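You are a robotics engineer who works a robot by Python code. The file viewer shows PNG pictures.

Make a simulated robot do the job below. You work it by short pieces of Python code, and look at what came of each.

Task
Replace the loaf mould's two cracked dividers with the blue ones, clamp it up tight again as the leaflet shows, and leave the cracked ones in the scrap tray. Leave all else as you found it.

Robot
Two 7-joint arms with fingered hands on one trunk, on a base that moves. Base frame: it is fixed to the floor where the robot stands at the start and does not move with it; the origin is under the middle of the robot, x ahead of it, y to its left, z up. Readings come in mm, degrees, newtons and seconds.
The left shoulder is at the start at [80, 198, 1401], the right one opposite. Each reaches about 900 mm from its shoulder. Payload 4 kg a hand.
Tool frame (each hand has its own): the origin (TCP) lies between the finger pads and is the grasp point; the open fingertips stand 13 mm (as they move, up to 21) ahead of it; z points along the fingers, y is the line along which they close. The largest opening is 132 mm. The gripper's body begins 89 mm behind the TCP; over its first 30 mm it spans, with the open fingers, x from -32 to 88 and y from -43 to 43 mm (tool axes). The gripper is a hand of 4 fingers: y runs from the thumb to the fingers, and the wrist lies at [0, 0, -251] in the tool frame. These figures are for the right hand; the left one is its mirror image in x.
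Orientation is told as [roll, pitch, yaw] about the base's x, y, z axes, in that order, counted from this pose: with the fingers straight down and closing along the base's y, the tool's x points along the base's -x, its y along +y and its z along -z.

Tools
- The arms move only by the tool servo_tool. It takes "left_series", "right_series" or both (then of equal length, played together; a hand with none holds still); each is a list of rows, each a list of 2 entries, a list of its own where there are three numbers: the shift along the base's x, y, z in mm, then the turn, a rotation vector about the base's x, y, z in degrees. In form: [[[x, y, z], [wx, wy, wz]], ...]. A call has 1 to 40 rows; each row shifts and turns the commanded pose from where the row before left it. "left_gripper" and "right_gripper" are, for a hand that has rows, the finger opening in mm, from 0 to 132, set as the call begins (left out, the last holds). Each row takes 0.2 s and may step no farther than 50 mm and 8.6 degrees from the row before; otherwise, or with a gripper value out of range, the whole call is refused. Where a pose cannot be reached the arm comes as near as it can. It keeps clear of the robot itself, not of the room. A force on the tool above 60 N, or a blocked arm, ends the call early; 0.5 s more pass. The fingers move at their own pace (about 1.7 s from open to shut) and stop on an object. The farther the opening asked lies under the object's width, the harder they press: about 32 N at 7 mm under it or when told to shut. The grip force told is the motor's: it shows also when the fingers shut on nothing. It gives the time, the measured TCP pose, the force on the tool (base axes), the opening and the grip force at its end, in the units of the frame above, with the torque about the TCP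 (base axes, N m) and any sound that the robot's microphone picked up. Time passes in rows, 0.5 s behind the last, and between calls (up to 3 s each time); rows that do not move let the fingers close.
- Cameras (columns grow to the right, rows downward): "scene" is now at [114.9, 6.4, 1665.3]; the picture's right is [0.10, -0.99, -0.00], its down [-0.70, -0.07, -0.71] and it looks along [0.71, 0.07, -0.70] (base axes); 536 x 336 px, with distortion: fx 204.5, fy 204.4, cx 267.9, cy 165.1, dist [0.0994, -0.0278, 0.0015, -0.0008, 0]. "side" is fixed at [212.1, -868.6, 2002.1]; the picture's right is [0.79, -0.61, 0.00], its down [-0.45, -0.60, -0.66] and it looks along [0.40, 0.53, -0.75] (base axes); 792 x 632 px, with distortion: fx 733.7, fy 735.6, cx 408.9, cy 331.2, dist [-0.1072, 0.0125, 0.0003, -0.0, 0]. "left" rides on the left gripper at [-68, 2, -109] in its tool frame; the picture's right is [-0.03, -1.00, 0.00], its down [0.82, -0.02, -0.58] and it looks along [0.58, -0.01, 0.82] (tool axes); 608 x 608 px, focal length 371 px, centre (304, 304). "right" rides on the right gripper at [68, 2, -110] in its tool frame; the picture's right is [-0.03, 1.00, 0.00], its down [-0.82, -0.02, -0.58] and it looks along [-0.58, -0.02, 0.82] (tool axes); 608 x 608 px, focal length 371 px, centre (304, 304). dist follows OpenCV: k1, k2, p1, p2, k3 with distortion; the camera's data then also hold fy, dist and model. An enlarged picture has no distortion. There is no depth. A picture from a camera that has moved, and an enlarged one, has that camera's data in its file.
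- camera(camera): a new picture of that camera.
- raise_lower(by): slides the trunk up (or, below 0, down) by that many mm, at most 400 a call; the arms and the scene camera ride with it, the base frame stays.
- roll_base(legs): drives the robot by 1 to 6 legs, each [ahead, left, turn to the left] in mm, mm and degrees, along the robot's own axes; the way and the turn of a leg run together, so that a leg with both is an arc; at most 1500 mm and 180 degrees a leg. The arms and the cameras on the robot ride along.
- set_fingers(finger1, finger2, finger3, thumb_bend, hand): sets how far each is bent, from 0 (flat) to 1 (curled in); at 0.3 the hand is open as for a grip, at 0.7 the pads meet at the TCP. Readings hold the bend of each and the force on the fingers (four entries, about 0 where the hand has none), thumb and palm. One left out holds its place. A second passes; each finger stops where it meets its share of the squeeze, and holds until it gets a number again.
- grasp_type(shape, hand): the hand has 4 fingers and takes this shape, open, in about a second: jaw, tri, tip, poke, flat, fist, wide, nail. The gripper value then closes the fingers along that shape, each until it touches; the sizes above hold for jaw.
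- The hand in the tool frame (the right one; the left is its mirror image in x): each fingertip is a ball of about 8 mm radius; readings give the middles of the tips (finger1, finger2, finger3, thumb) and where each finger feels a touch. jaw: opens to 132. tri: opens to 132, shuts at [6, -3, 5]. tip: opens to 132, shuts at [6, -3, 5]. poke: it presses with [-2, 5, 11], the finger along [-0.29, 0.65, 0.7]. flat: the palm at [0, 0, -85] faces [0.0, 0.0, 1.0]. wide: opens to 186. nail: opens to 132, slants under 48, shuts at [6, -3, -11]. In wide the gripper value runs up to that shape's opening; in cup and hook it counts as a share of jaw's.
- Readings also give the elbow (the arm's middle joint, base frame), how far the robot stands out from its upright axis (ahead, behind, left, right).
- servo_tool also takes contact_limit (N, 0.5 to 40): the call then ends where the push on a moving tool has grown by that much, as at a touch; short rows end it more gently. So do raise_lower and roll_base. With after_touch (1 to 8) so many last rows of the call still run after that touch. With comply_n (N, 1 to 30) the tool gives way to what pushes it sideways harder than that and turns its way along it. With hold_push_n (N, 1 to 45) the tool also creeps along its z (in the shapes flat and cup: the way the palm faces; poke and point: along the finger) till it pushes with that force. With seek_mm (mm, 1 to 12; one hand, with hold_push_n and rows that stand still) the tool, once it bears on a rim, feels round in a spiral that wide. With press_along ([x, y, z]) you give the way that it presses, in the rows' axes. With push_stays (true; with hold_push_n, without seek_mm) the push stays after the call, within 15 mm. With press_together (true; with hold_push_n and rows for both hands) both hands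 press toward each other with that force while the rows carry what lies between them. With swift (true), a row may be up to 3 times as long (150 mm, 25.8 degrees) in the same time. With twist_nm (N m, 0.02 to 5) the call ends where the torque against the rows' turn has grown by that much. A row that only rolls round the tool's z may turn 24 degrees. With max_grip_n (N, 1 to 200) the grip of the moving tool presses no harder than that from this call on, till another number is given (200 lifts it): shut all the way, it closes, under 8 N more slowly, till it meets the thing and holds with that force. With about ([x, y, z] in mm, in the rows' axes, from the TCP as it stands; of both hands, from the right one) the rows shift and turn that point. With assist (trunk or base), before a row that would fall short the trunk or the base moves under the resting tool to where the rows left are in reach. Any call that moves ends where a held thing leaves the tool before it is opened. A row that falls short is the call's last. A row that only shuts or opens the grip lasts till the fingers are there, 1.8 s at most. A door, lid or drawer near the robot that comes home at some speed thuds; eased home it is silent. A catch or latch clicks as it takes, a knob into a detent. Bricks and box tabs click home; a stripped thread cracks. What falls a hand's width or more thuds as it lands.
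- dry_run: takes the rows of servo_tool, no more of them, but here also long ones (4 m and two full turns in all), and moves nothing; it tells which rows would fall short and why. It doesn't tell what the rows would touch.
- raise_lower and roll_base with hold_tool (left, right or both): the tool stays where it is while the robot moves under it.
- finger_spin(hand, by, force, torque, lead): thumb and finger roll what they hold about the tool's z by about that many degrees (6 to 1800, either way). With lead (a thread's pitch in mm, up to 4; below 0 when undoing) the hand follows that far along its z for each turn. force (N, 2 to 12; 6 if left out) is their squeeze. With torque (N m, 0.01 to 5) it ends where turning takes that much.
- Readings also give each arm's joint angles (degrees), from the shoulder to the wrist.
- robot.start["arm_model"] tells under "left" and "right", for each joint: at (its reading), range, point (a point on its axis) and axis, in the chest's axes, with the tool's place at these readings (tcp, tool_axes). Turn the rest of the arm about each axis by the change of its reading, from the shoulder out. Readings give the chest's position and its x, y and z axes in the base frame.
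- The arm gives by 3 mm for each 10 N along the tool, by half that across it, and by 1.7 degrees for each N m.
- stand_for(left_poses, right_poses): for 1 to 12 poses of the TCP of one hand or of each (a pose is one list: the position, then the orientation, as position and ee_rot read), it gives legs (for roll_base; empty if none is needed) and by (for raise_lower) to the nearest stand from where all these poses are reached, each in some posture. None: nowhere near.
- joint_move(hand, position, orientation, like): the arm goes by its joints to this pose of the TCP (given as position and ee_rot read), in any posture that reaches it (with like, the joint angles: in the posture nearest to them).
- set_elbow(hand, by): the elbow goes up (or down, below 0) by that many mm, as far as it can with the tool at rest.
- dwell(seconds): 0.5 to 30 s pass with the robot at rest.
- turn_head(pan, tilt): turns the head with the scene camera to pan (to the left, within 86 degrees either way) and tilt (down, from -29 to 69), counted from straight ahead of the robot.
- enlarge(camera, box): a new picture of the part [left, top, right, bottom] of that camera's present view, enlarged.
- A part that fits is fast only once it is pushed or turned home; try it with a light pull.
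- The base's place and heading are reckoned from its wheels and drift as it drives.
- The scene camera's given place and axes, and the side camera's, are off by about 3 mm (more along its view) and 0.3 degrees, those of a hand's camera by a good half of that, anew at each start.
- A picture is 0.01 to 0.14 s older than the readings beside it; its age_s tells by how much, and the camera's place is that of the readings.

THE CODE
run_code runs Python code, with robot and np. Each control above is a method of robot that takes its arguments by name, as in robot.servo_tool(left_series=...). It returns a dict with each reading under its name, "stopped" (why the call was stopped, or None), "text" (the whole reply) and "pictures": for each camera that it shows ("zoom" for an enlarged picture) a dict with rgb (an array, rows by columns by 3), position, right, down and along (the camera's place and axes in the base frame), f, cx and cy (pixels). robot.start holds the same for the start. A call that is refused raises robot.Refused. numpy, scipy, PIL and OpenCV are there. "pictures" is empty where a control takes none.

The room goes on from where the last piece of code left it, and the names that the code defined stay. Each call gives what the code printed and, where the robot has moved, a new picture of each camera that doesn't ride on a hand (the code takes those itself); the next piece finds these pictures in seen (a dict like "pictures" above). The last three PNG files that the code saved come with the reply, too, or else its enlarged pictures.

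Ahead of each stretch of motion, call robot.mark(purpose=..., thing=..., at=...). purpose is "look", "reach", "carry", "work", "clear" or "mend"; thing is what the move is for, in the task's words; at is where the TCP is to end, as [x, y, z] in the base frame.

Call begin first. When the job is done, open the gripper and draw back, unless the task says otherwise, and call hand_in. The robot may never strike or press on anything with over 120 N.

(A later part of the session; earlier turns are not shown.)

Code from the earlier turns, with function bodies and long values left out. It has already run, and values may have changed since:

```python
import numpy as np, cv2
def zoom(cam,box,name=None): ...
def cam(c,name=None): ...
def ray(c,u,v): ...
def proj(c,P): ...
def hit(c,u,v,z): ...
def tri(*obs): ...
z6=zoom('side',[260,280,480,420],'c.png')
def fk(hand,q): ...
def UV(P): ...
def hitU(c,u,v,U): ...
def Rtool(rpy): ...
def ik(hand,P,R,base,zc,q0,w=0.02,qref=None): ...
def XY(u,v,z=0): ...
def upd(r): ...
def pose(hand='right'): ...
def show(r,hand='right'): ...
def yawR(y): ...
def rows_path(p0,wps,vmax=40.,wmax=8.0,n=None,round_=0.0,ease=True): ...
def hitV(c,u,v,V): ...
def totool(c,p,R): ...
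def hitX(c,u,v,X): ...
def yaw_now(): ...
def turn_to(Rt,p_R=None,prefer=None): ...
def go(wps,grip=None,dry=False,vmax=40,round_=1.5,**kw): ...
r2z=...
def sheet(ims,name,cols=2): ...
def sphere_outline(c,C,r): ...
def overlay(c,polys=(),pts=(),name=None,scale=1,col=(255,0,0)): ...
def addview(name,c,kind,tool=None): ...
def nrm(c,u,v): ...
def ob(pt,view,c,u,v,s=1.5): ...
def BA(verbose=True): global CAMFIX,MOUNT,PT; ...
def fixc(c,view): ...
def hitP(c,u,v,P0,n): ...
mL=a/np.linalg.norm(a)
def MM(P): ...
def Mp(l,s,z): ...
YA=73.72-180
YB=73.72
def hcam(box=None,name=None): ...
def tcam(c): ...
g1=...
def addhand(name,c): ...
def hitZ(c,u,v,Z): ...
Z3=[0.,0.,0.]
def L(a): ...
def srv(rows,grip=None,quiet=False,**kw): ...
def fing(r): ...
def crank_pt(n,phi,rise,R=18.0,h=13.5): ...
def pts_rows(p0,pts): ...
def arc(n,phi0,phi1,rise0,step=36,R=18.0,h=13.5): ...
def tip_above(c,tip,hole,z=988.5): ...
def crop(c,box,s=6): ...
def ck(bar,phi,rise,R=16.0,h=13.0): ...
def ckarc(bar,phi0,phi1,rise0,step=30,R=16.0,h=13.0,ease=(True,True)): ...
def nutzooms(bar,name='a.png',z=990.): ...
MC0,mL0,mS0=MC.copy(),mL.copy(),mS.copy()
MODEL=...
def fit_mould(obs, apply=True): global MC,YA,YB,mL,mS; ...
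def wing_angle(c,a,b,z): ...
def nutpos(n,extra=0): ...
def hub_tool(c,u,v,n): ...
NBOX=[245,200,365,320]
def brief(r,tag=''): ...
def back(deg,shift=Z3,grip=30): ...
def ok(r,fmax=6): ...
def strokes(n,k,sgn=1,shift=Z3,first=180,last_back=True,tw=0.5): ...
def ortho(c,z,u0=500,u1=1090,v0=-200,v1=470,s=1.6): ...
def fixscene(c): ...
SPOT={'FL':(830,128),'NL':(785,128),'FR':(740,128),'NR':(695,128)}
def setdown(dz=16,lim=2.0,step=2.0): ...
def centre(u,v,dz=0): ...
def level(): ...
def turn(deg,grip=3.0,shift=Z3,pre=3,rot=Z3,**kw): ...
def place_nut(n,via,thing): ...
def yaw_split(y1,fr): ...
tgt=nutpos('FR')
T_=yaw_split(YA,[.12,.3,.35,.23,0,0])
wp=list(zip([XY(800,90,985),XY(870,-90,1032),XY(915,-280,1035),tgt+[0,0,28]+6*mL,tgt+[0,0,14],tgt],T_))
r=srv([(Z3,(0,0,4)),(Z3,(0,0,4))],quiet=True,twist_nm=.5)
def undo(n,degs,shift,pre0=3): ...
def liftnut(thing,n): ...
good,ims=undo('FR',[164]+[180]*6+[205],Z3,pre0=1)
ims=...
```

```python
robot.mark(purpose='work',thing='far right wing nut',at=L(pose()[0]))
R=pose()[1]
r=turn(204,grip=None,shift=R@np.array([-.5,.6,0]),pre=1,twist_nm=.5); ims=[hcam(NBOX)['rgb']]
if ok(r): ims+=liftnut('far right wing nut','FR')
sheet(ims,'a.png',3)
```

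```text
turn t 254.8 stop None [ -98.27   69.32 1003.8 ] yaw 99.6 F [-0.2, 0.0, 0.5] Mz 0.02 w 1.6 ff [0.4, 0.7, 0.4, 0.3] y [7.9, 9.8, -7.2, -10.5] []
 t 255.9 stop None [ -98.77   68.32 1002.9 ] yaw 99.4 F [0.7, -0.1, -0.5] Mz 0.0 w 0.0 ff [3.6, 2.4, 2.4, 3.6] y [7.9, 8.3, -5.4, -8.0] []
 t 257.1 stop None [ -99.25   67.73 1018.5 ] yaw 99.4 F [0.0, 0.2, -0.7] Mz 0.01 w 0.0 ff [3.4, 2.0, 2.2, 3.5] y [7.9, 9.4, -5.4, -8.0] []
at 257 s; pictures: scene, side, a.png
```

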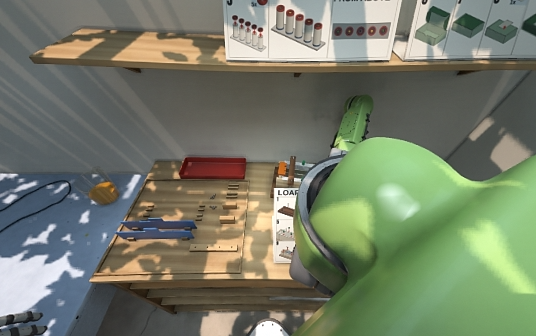

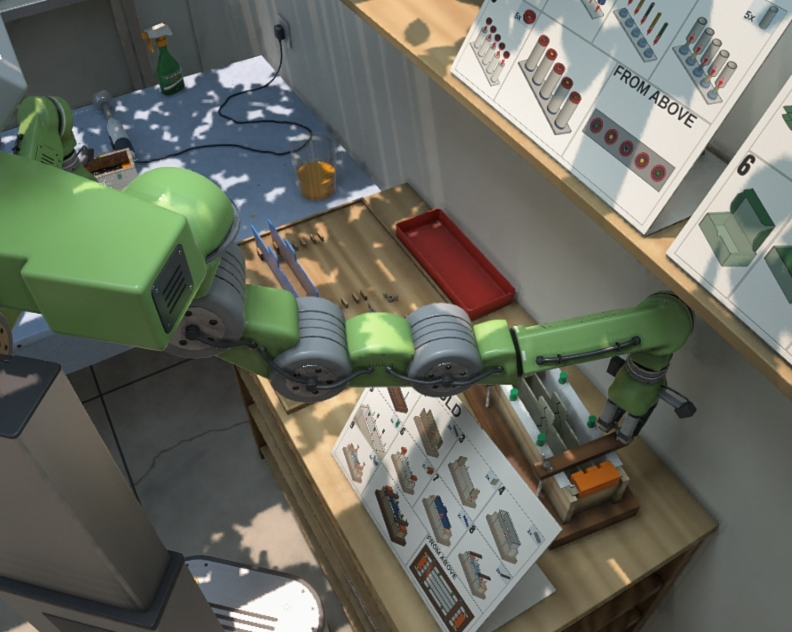

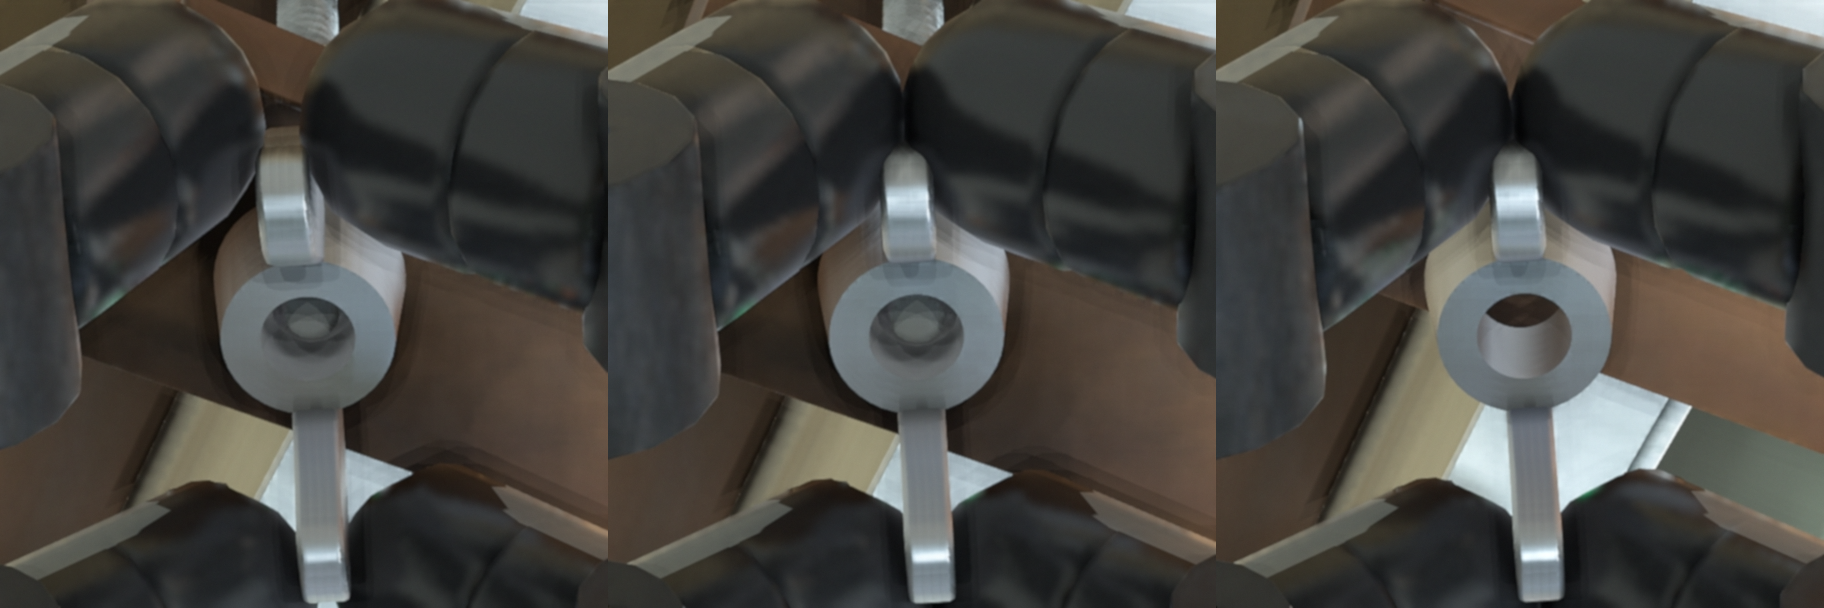

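```python
okk=place_nut('FR',[XY(935,-380,1032),XY(850,-90,1030),XY(765,80,975)],'far right wing nut')
```

```text
every row is in reach
t 262.0 stop: None | p [750.0, 29.8, 883.7] rot [-0.2, 0.1, 82.2] F [0.5, 0.5, 0.8] M [-0.03, 0.03, -0.02] w 1.5 g 5.1
   q [3.3, 14.8, 20.1, 62.4, 139.0, 120.0, 4.1] elbow [505.6, -156.4, 1132.3] chest [182.8, -159.7, 1412.8]
down t 264.5 stop stopped in row 8 (right hand): the force on the tool changed by as much as was asked; the commanded pose now lies on the row's line, as far along as the tool got [ 425.5  -222.94  871.9 ] yaw 82.2 F [0.9, 0.4, 1.9] Mz -0.04 w 1.5 ff [5.4, 2.8, 3.1, 6.1] y [6.0, 9.0, -4.7, -6.7] []
[740.5  128.57 871.9 ]
 t 267.0 stop None [ 425.92 -223.27  903.3 ] yaw 82.2 F [0.1, 0.3, 0.0] Mz 0.04 w 30.4 ff [0.0, 0.0, 0.0, 0.1] y [22.2, 22.6, -23.8, -22.3] []
at 267 s; pictures: scene, side, a.png
```

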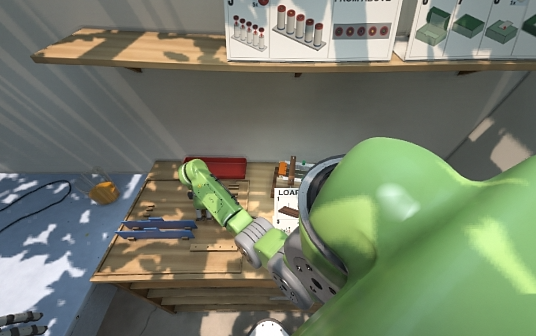

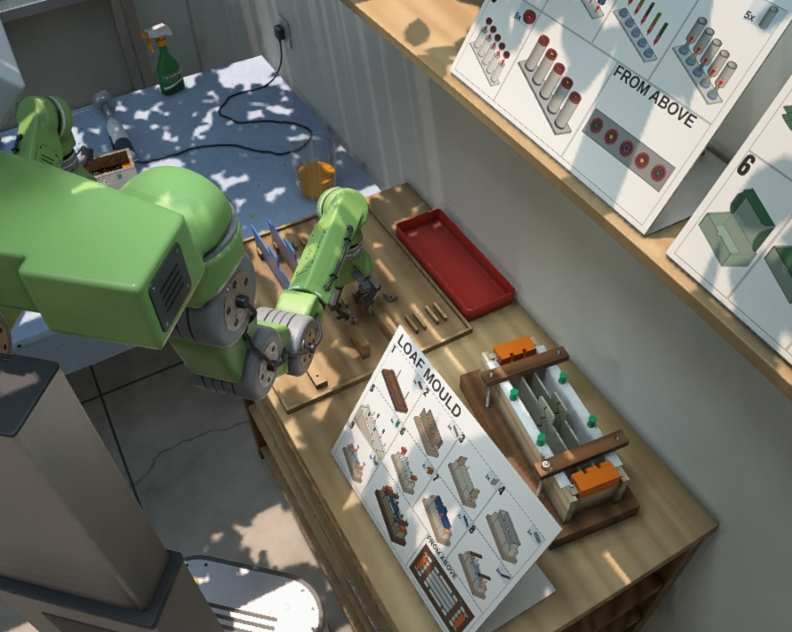

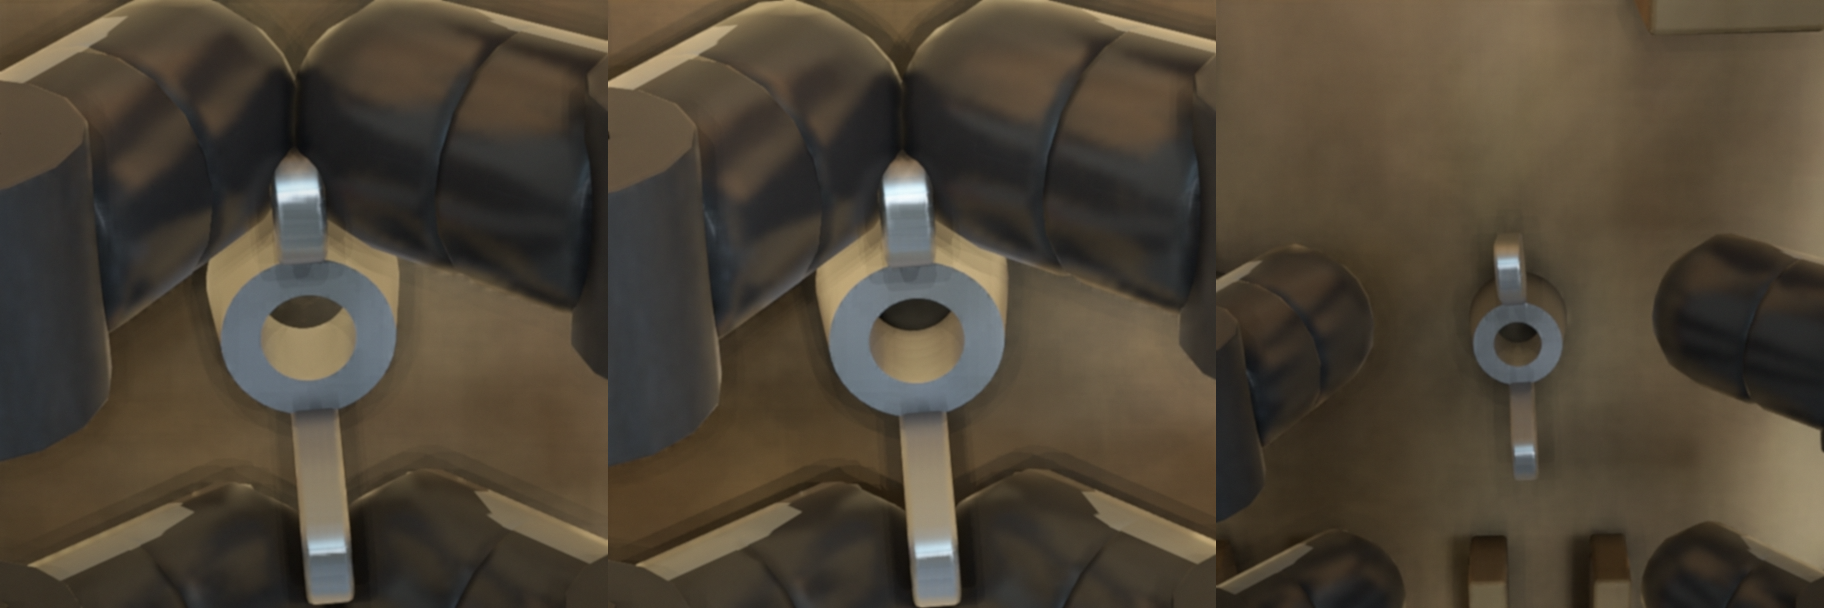

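```python
MODEL['FR']=(-97.9,67.5,991.3); MODEL['NR']=(-97.4,-67.8,991.3)
tgt=nutpos('NR'); T_=yaw_split(YA,[.12,.35,.35,.18,0,0])
wp=list(zip([XY(765,90,985),XY(865,-90,1032),XY(865,-290,1035),tgt+[0,0,28]+6*mL,tgt+[0,0,14],tgt],T_))
if go(wp,dry=True):
    robot.mark(purpose='reach',thing='near right wing nut',at=L(tgt))
    go(wp,vmax=38,round_=0.8); print(MM(pose()[0]),UV(pose()[0]))
    g=hcam(NBOX,'a.png'); sz=zoom('side',[450,360,650,520],'b.png'); R6=hcam(None,'c.png')
```

```text
every row is in reach
t 273.5 stop: None | p [755.7, -515.2, 999.6] rot [0.0, 0.0, -106.2] F [-0.9, 0.0, -0.6] M [0.02, -0.02, 0.06] w 30.5 g 0.0
   q [74.2, 14.9, 22.3, 79.1, 112.1, 157.2, 94.4] elbow [512.4, -356.7, 1145.8] chest [182.1, -160.4, 1422.5]
[-96.74 -68.04 999.6 ] [ 817.2  -410.73  999.6 ]
at 274 s; pictures: scene, side, a.png, b.png, c.png
```

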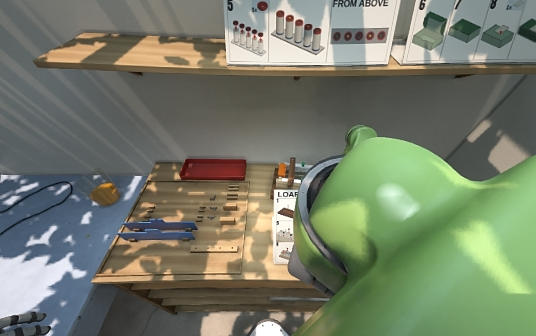

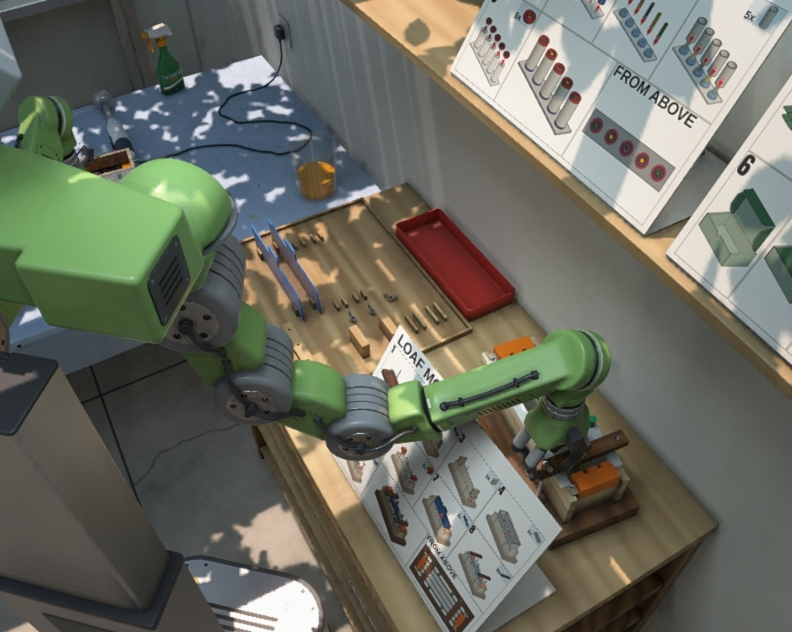

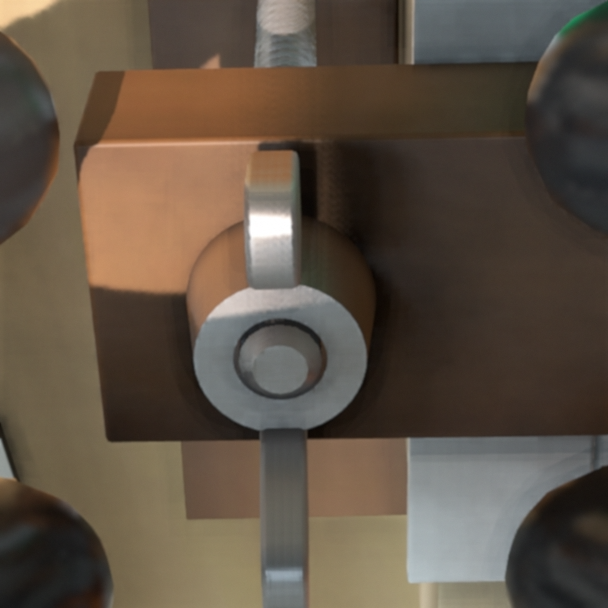

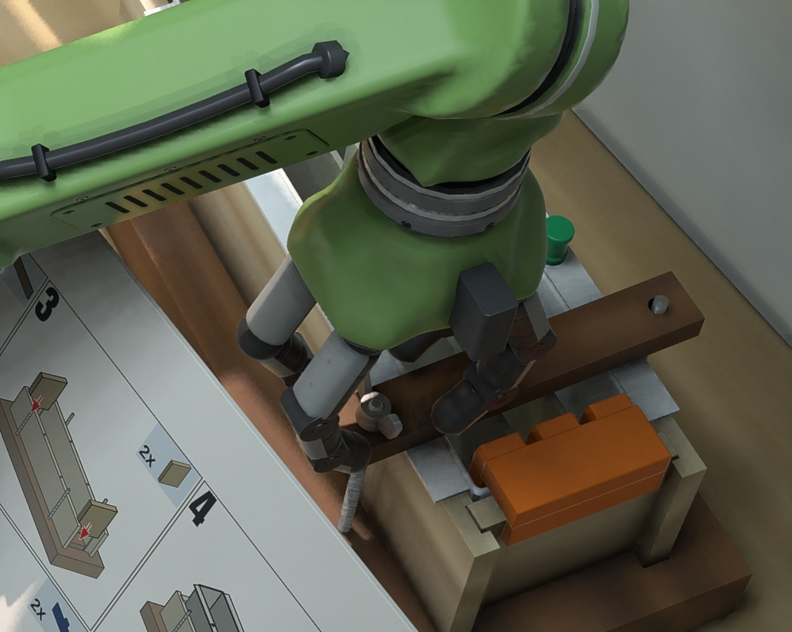

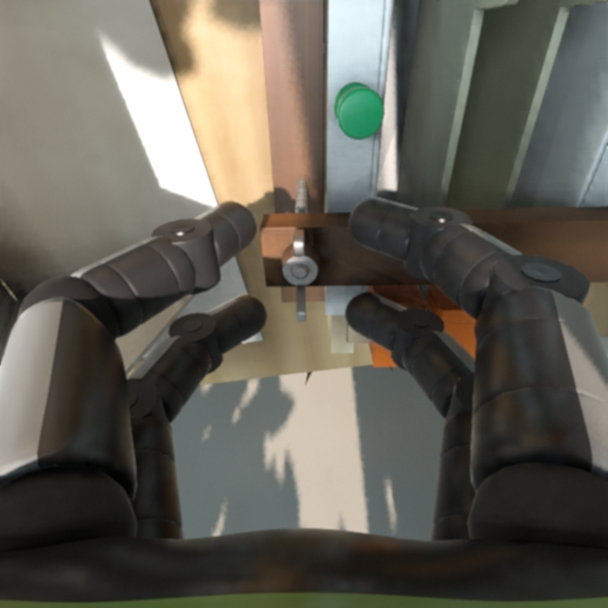

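```python
robot.mark(purpose='work',thing='near right wing nut',at=L(tgt))
R=pose()[1]
r=srv([(R@np.array([-.9,-1.4,0]),Z3),(Z3,Z3),(Z3,Z3),(Z3,(0,0,6)),(Z3,(0,0,12)),(Z3,(0,0,20)),(Z3,(0,0,20)),(Z3,(0,0,12))],grip=3,quiet=True,twist_nm=.35); brief(r)
sz=zoom('side',[470,380,610,490]); sc=fixc(sz,'S'); p,R=pose()
t=np.radians(np.linspace(0,360,90))
circ=[p+np.c_[rr*np.cos(t),rr*np.sin(t),0*t+(1115.7-p[2])] for rr in (88,100)]
overlay(sz,[proj(sc,c) for c in circ],name='a.png',scale=1.3); g=hcam(NBOX,'b.png')
```

```text
t 276.0 stop None [-97.35 -68.38 996.6 ] yaw -36.1 F [1.0, -0.8, -0.3] Mz -0.04 w 6.9 ff [5.8, 6.5, 8.5, 3.5] y [8.3, 4.7, -9.1, -6.9] []
at 276 s; pictures: scene, side, a.png, b.png
```

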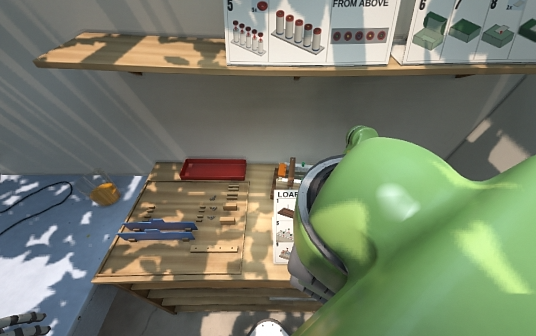

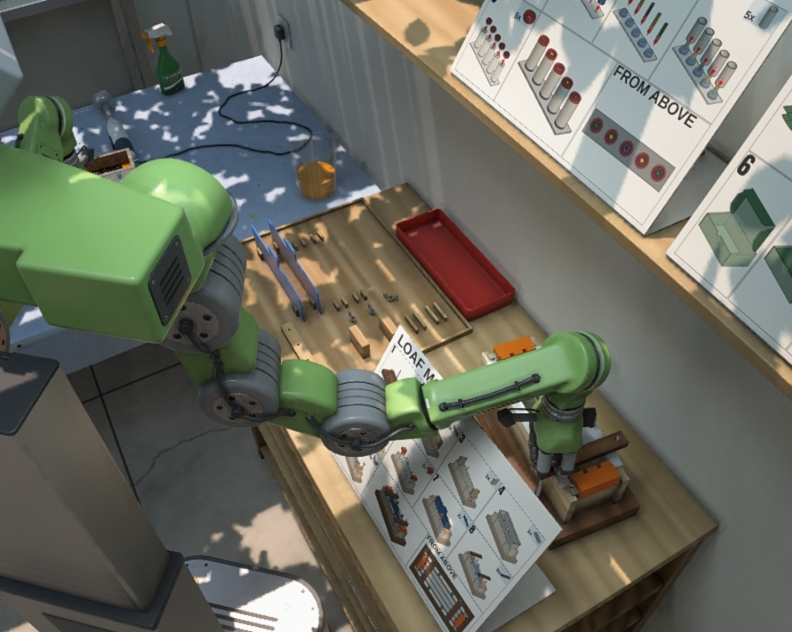

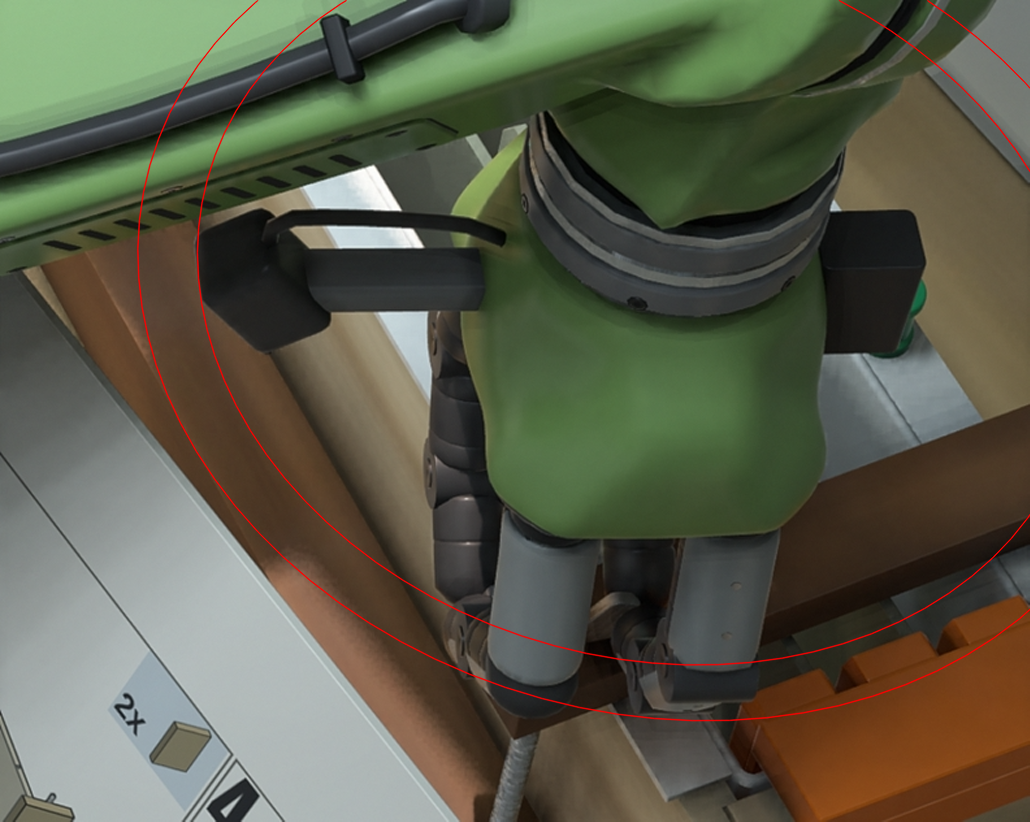

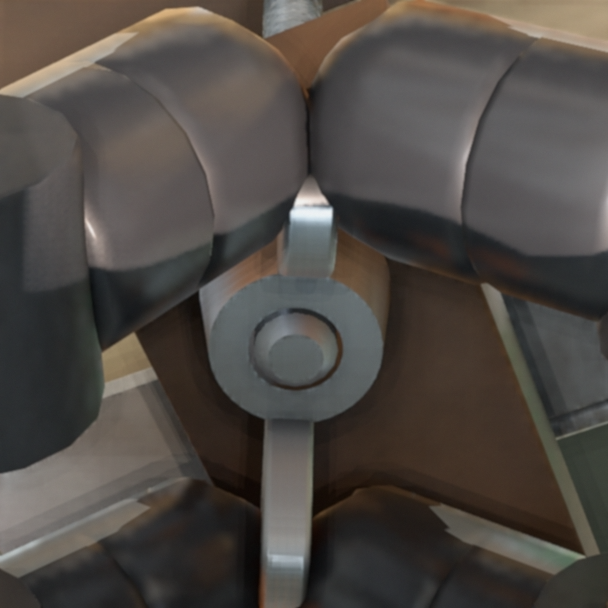

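```python
def turn(deg,grip=3.0,shift=Z3,pre=3,rot=Z3,**kw):
    n=int(np.ceil(abs(deg)/23.5)); y0=yaw_now()
    rows=[(shift,rot)]*(pre>0)+[(Z3,Z3)]*max(pre-1,0)+[(Z3,(0,0,deg/n))]*n
    r=srv(rows,grip=grip,quiet=True,**kw); brief(r,'turn')
    if r['stopped'] and 'left the tool' in r['stopped'] and np.linalg.norm(r['right_ft_force'])<3:
        done=((yaw_now()-y0)*np.sign(deg)+20)%360-20; rest=(abs(deg)-done)*np.sign(deg)
        if abs(rest)>3:
            n=int(np.ceil(abs(rest)/23.5)); r=srv([(Z3,(0,0,rest/n))]*n,quiet=True,**kw); brief(r,'rest')
    return r
good,ims=undo('NR',[110]+[180]*6+[205],Z3,pre0=0)
if good: ims+=liftnut('near right wing nut','NR')
sheet(ims,'a.png',3)
```

```text
turn t 278.2 stop None [-97.74 -69.   998.6 ] yaw 73.9 F [-1.7, -1.5, -1.7] Mz -0.01 w 6.4 ff [5.8, 6.5, 7.6, 3.5] y [8.2, 4.7, -8.3, -7.0] []
back t 282.3 stop None [-97.12 -68.66 999.1 ] yaw -106.1 F [-0.2, 0.1, 0.4] Mz 0.01 w 30.0 ff [0.0, 0.1, 0.0, 0.1] y [23.0, 23.5, -23.0, -22.5] []
turn t 286.0 stop None [-97.46 -68.77 998.7 ] yaw 74.2 F [0.3, -0.1, 0.7] Mz -0.03 w 2.2 ff [0.9, 0.0, 1.4, 0.0] y [9.0, 9.9, -8.8, -10.7] []
back t 288.9 stop None [ -99.22  -69.1  1000.2 ] yaw -106.5 F [0.1, -1.2, 0.7] Mz -0.02 w 29.4 ff [0.0, 0.0, 0.1, 0.1] y [22.4, 23.6, -22.7, -22.6] []
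turn t 292.6 stop None [ -98.63  -68.85 1000.1 ] yaw 74.0 F [0.6, -0.4, -0.8] Mz -0.02 w 2.4 ff [1.4, 0.0, 1.0, 0.1] y [8.6, 10.0, -9.3, -8.9] []
back t 295.6 stop None [ -98.89  -69.4  1000.6 ] yaw -106.5 F [-0.8, -1.1, 0.5] Mz 0.01 w 29.4 ff [0.0, 0.1, 0.0, 0.0] y [22.6, 22.6, -22.6, -22.9] []
turn t 299.1 stop None [ -97.19  -67.81 1000.9 ] yaw 73.9 F [-0.8, 0.6, 0.1] Mz -0.04 w 2.7 ff [1.3, 0.0, 0.8, 0.1] y [8.4, 9.2, -9.6, -9.6] []
back t 302.0 stop None [ -97.26  -67.68 1001.3 ] yaw -106.4 F [0.0, 0.3, 0.4] Mz -0.04 w 28.8 ff [0.0, 0.0, 0.0, 0.1] y [23.2, 23.1, -22.6, -23.1] []
turn t 305.3 stop None [ -97.68  -68.08 1001.2 ] yaw 74.0 F [0.1, 0.0, -0.7] Mz -0.01 w 4.3 ff [0.8, 0.0, 1.7, 0.0] y [8.9, 9.9, -9.3, -10.3] []
back t 308.2 stop None [ -97.82  -69.29 1002.5 ] yaw -106.6 F [0.2, 0.2, 0.3] Mz 0.01 w 30.2 ff [0.0, 0.1, 0.0, 0.0] y [22.9, 23.3, -22.6, -23.2] []
turn t 312.0 stop None [ -98.1   -69.52 1002.5 ] yaw 73.9 F [0.0, -0.7, -1.0] Mz -0.01 w 2.6 ff [1.2, 0.0, 1.2, 0.1] y [8.7, 10.4, -9.5, -10.2] []
back t 314.9 stop None [ -98.13  -69.62 1002.5 ] yaw -106.5 F [0.7, -0.8, 0.9] Mz 0.02 w 30.1 ff [0.1, 0.0, 0.1, 0.0] y [22.8, 22.8, -22.5, -22.1] []
turn t 318.6 stop None [ -98.22  -69.59 1002.7 ] yaw 74.2 F [1.4, -0.2, -0.2] Mz -0.03 w 1.9 ff [0.9, 0.0, 1.5, 0.1] y [7.6, 9.7, -9.2, -9.8] []
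back t 321.5 stop None [ -98.4   -69.85 1001.5 ] yaw -106.4 F [0.2, -0.2, -0.5] Mz -0.03 w 27.9 ff [0.0, 0.1, 0.1, 0.0] y [22.8, 22.9, -22.2, -23.2] []
turn t 325.3 stop None [ -97.74  -68.27 1001.4 ] yaw 98.9 F [-0.1, -0.1, 0.4] Mz -0.01 w 2.8 ff [0.5, 0.2, 0.1, 0.4] y [7.8, 10.0, -8.9, -9.7] []
 t 326.6 stop None [ -97.88  -68.75 1001.6 ] yaw 98.8 F [0.3, -0.5, -0.1] Mz 0.0 w 0.0 ff [5.0, 3.6, 3.7, 5.0] y [6.7, 8.0, -6.1, -7.9] []
 t 327.7 stop None [ -98.99  -69.37 1018.1 ] yaw 98.9 F [1.0, -1.3, -0.2] Mz 0.0 w 0.0 ff [5.0, 3.6, 3.6, 5.1] y [6.7, 8.0, -6.1, -7.9] []
at 328 s; pictures: scene, side, a.png
```

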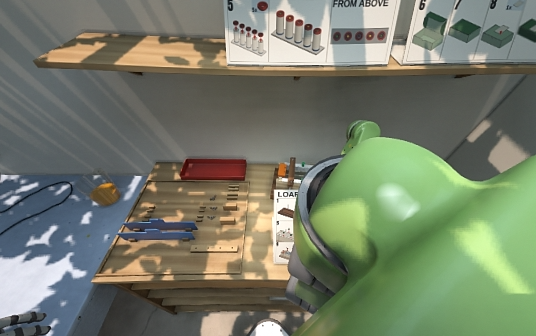

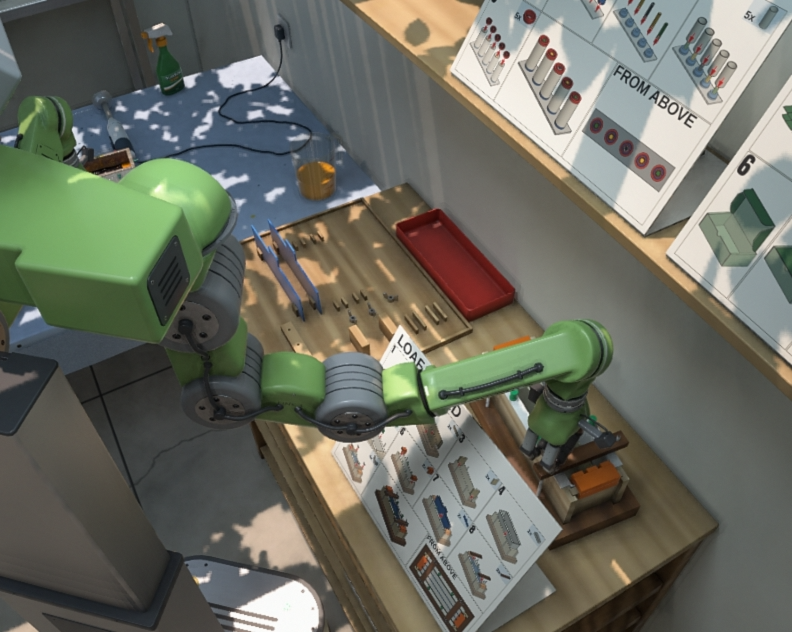

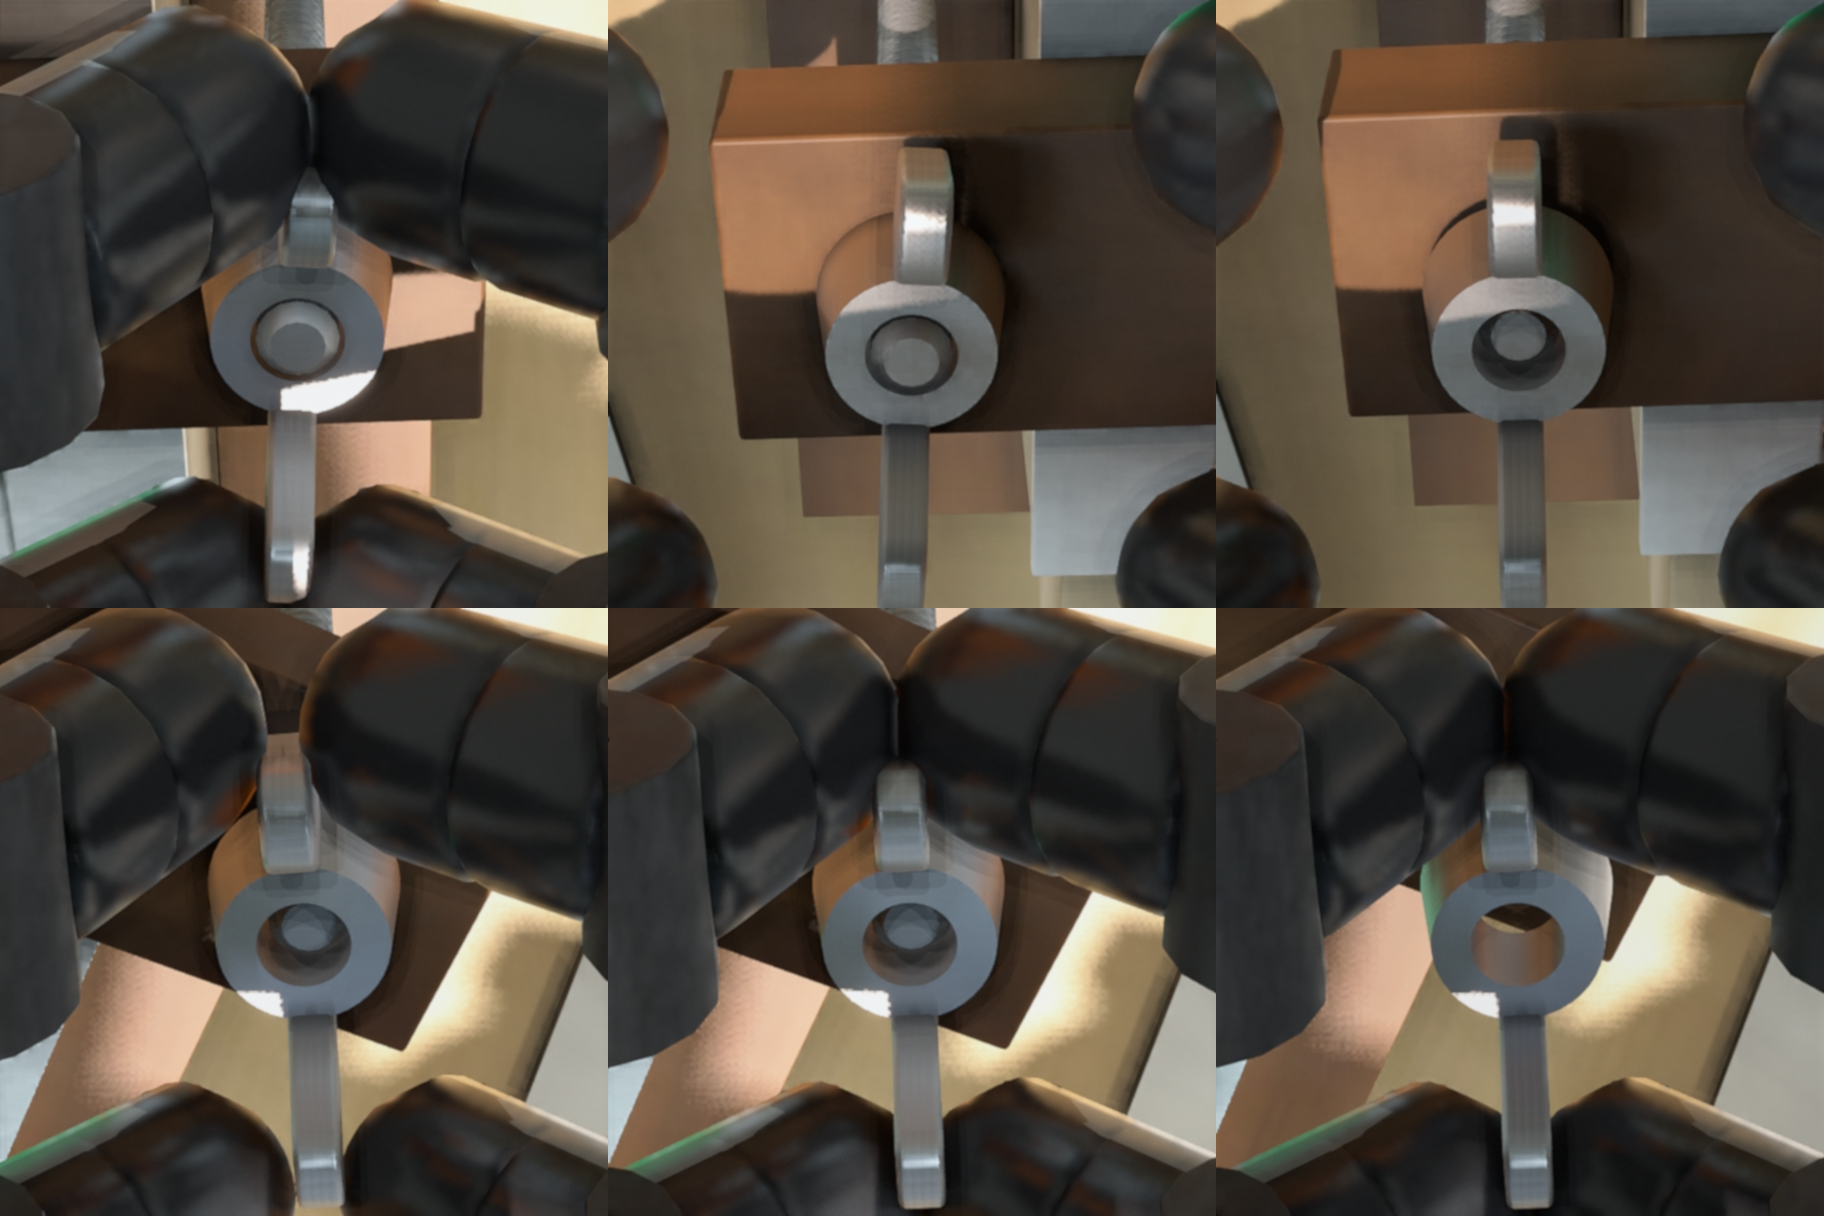

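```python
okk=place_nut('NR',[XY(830,-370,1030),XY(835,-90,1028),XY(735,75,980)],'near right wing nut')
R7=hcam(None,'b.png'); s7=zoom('side',[470,325,650,530],'c.png')
```

```text
every row is in reach
t 332.8 stop: None | p [707.2, 33.7, 883.9] rot [-0.2, -0.2, 82.3] F [-0.7, 0.0, -0.3] M [0.01, 0.0, 0.02] w 0.0 g 3.4
   q [-0.5, 10.7, 15.5, 73.0, 137.6, 122.7, 6.2] elbow [472.2, -166.8, 1124.8] chest [182.0, -158.8, 1422.8]
down t 335.2 stop stopped in row 8 (right hand): the force on the tool changed by as much as was asked; the commanded pose now lies on the row's line, as far along as the tool got [ 419.4  -265.52  874.5 ] yaw 82.3 F [-0.1, -0.6, 0.1] Mz -0.05 w 0.0 ff [5.0, 3.4, 3.4, 5.0] y [6.7, 6.3, -6.1, -8.0] []
[697.5  128.78 874.5 ]
 t 337.6 stop None [ 417.37 -266.81  902.8 ] yaw 82.5 F [0.2, -0.3, -0.1] Mz -0.03 w 30.1 ff [0.0, 0.0, 0.0, 0.0] y [23.4, 22.6, -22.8, -22.5] []
at 338 s; pictures: scene, side, a.png, b.png, c.png
```

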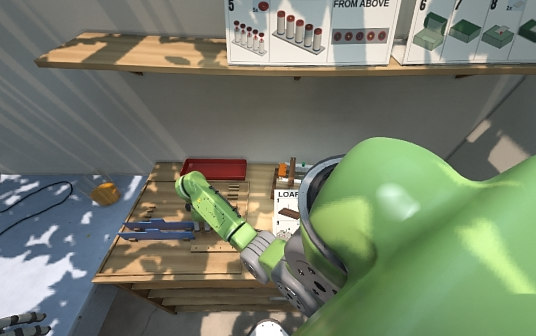

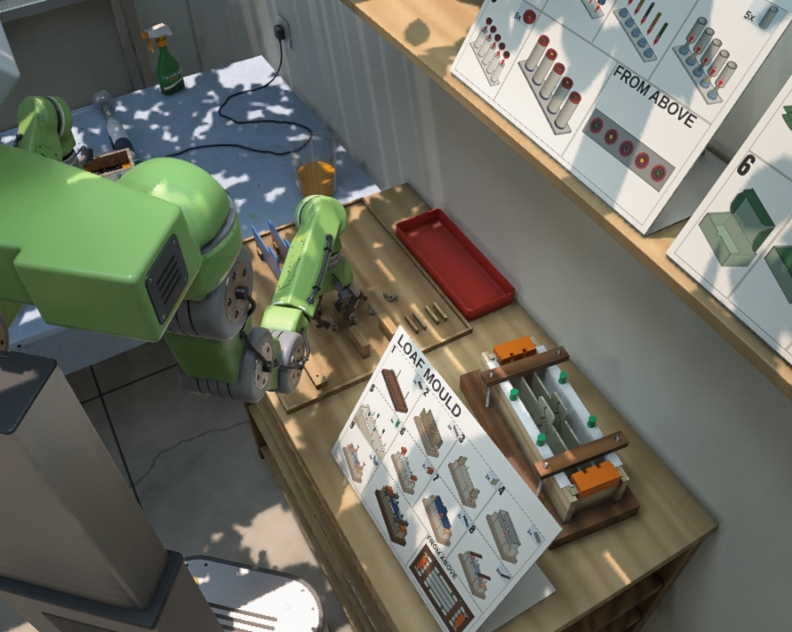

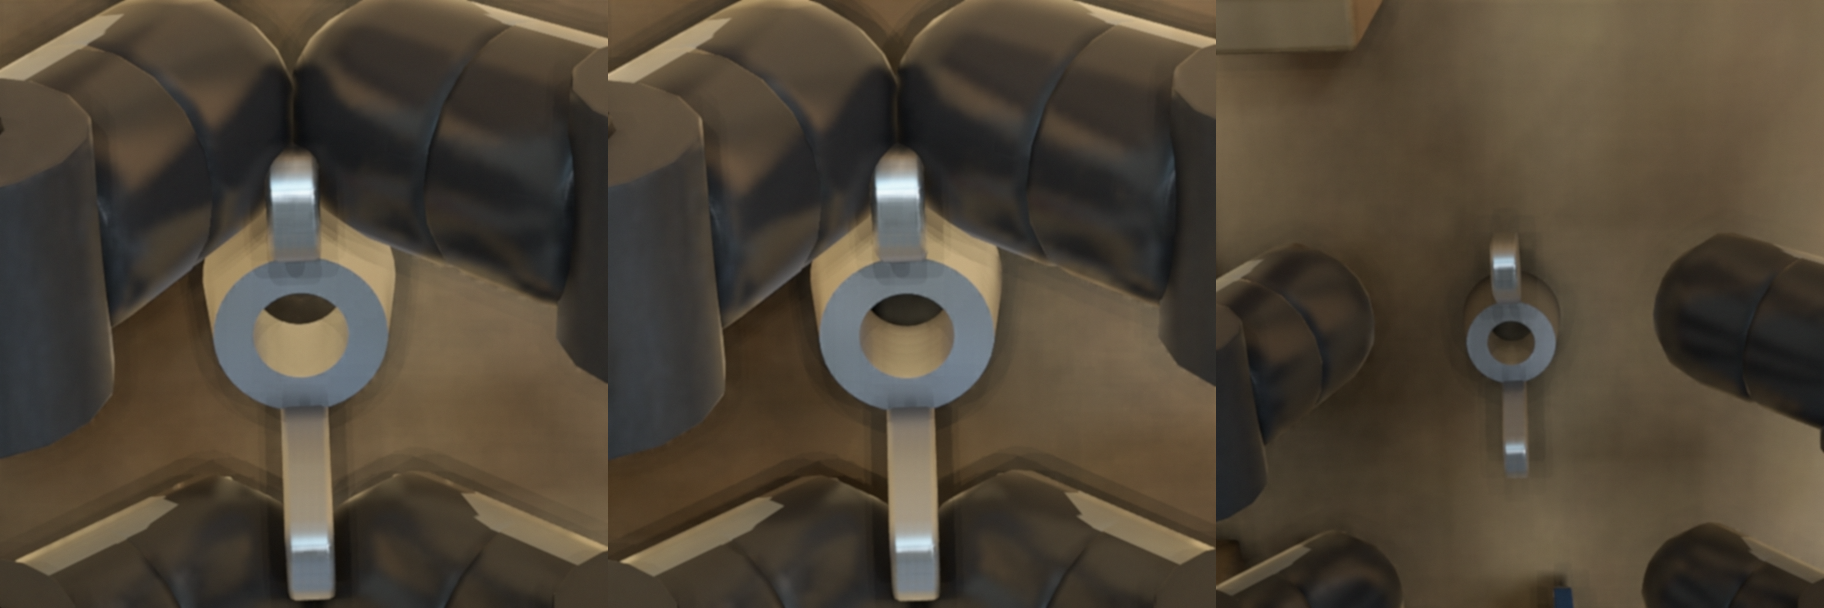

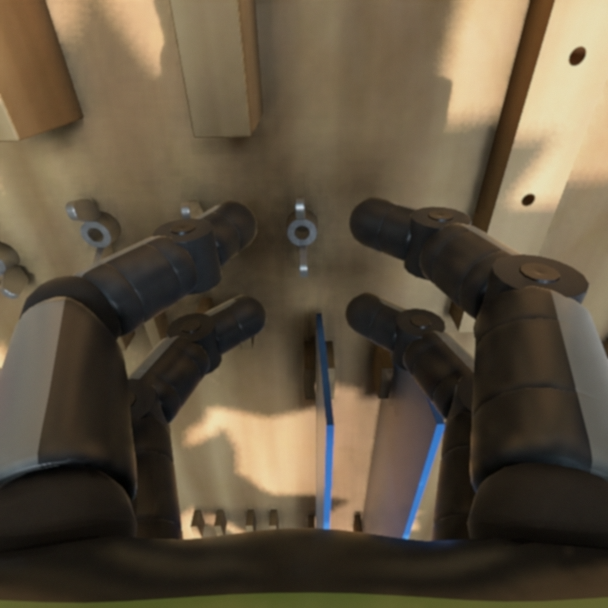

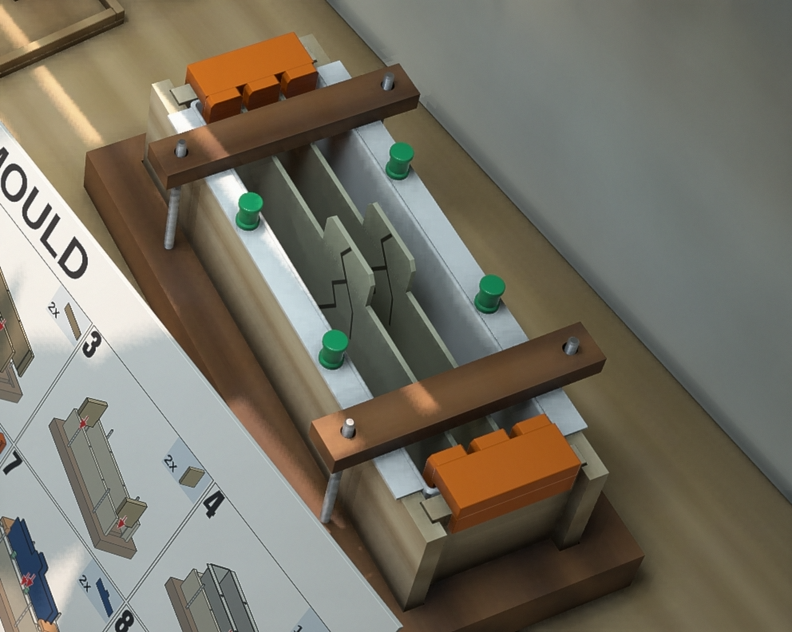

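```python
c=fixc(r2z,'R2')
def MM0(P): d=np.array(P)-MC0; return np.array([d@mL0,d@mS0,P[2]])
for nm,uv,z in [('body edge',(270,168),979.5),('tooth front',(270,201),979.5),('tooth front low',(270,201),976),('bar edge',(270,268),981),('bar low edge',(270,256),967),('bar low edge',(270,256),969),('bar other',(290,362),981)]:
    print(nm,MM0(hit(c,*uv,z)))
t=tcam(R7); print('blocks',[UV(hit(R7,*uv,896)) for uv in [(194,136),(251,136),(17,140)]])
print(tri((R7,194,136),(fixc(z6,'S'),349,224)),tri((R7,251,136),(fixc(z6,'S'),321,237)))
print('block corners',[UV(hit(fixc(z6,'S'),*uv,896)) for uv in [(321,237),(349,224),(396,292),(368,305),(428,194),(453,182)]])
o1=zoom('side',[490,325,550,375],'a.png'); o2=zoom('side',[555,450,635,515],'b.png')
```

```text
body edge [135.04   0.93 979.5 ]
tooth front [127.94   0.61 979.5 ]
tooth front low [127.4    0.46 976.  ]
bar edge [112.6   -0.02 981.  ]
bar low edge [112.33  -0.53 967.  ]
bar low edge [112.78  -0.44 969.  ]
bar other [ 87.26   4.44 981.  ]
blocks [array([726.48,  82.26, 896.  ]), array([710.17,  82.62, 896.  ]), array([777.89,  82.19, 896.  ])]
(array([732.4 , -14.44, 894.22]), [0.8, 0.8]) (array([715.67, -11.55, 892.66]), [0.3, 0.3])
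block corners [array([710.02,  80.36, 896.  ]), array([728.12,  81.15, 896.  ]), array([727.27,  23.19, 896.  ]), array([709.57,  22.67, 896.  ]), array([777.58,  78.86, 896.  ]), array([794.39,  79.84, 896.  ])]
at 338 s; pictures: a.png, b.png
```

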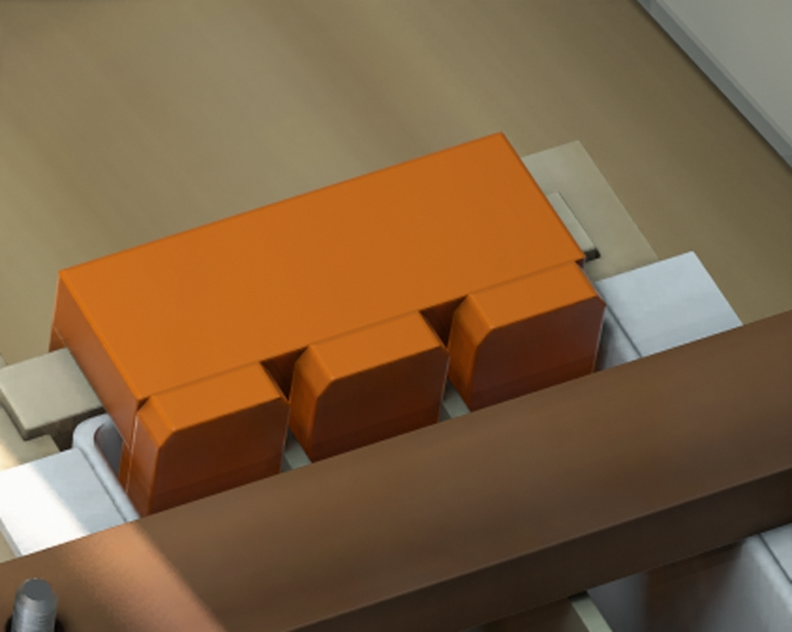

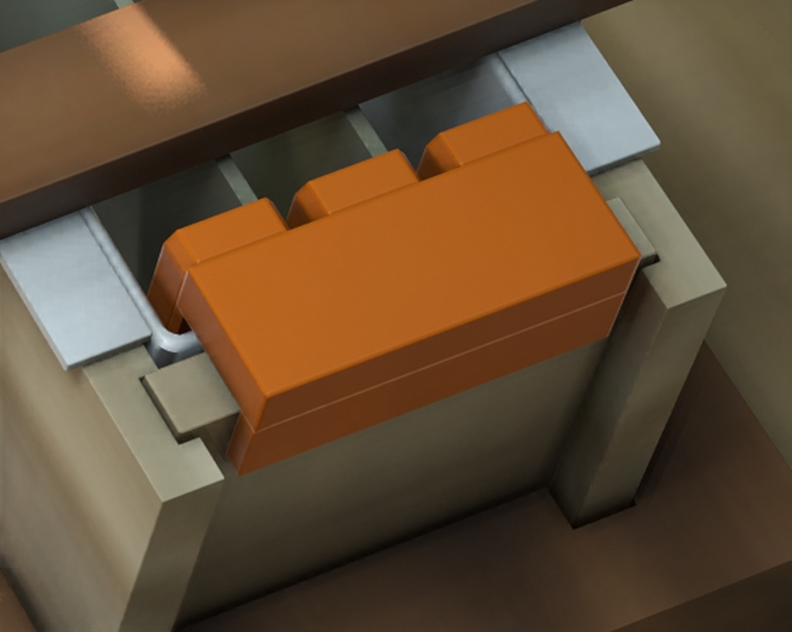

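```python
c=g1; P=hit(c,426,152,981); print('bar thickness',981-hitP(c,421,114,P,mL0)[2])
YC=YB-90
def bargrip(bar,z): return Mp(101.4 if bar=='L' else -97.9,-60.3,z)
tgt=bargrip('L',997); T_=yaw_split(YC,[.2,.55,.25,0])
wp=list(zip([XY(725,100,985),XY(845,-90,1025),tgt+[0,0,20]+8*mL,tgt],T_))
if go(wp,dry=True):
    robot.mark(purpose='reach',thing='left clamp bar',at=L(bargrip('L',981.5)))
    go(wp,grip=35,vmax=38,round_=0.8); print(MM(pose()[0]))
    R8=hcam(None,'a.png'); g=hcam([185,130,425,370],'b.png')
```

```text
bar thickness 12.783061638147046
every row is in reach
t 341.7 stop: None | p [818.0, -326.3, 997.4] rot [0.2, 0.7, -16.3] F [-0.1, 0.2, -0.7] M [0.0, 0.01, 0.0] w 34.4 g 0.1
   q [49.3, 11.9, 25.2, 79.2, 110.6, 159.1, 27.9] elbow [532.4, -284.3, 1146.4] chest [182.5, -160.8, 1423.0]
[102.02 -60.32 997.4 ]
at 342 s; pictures: scene, side, a.png, b.png
```

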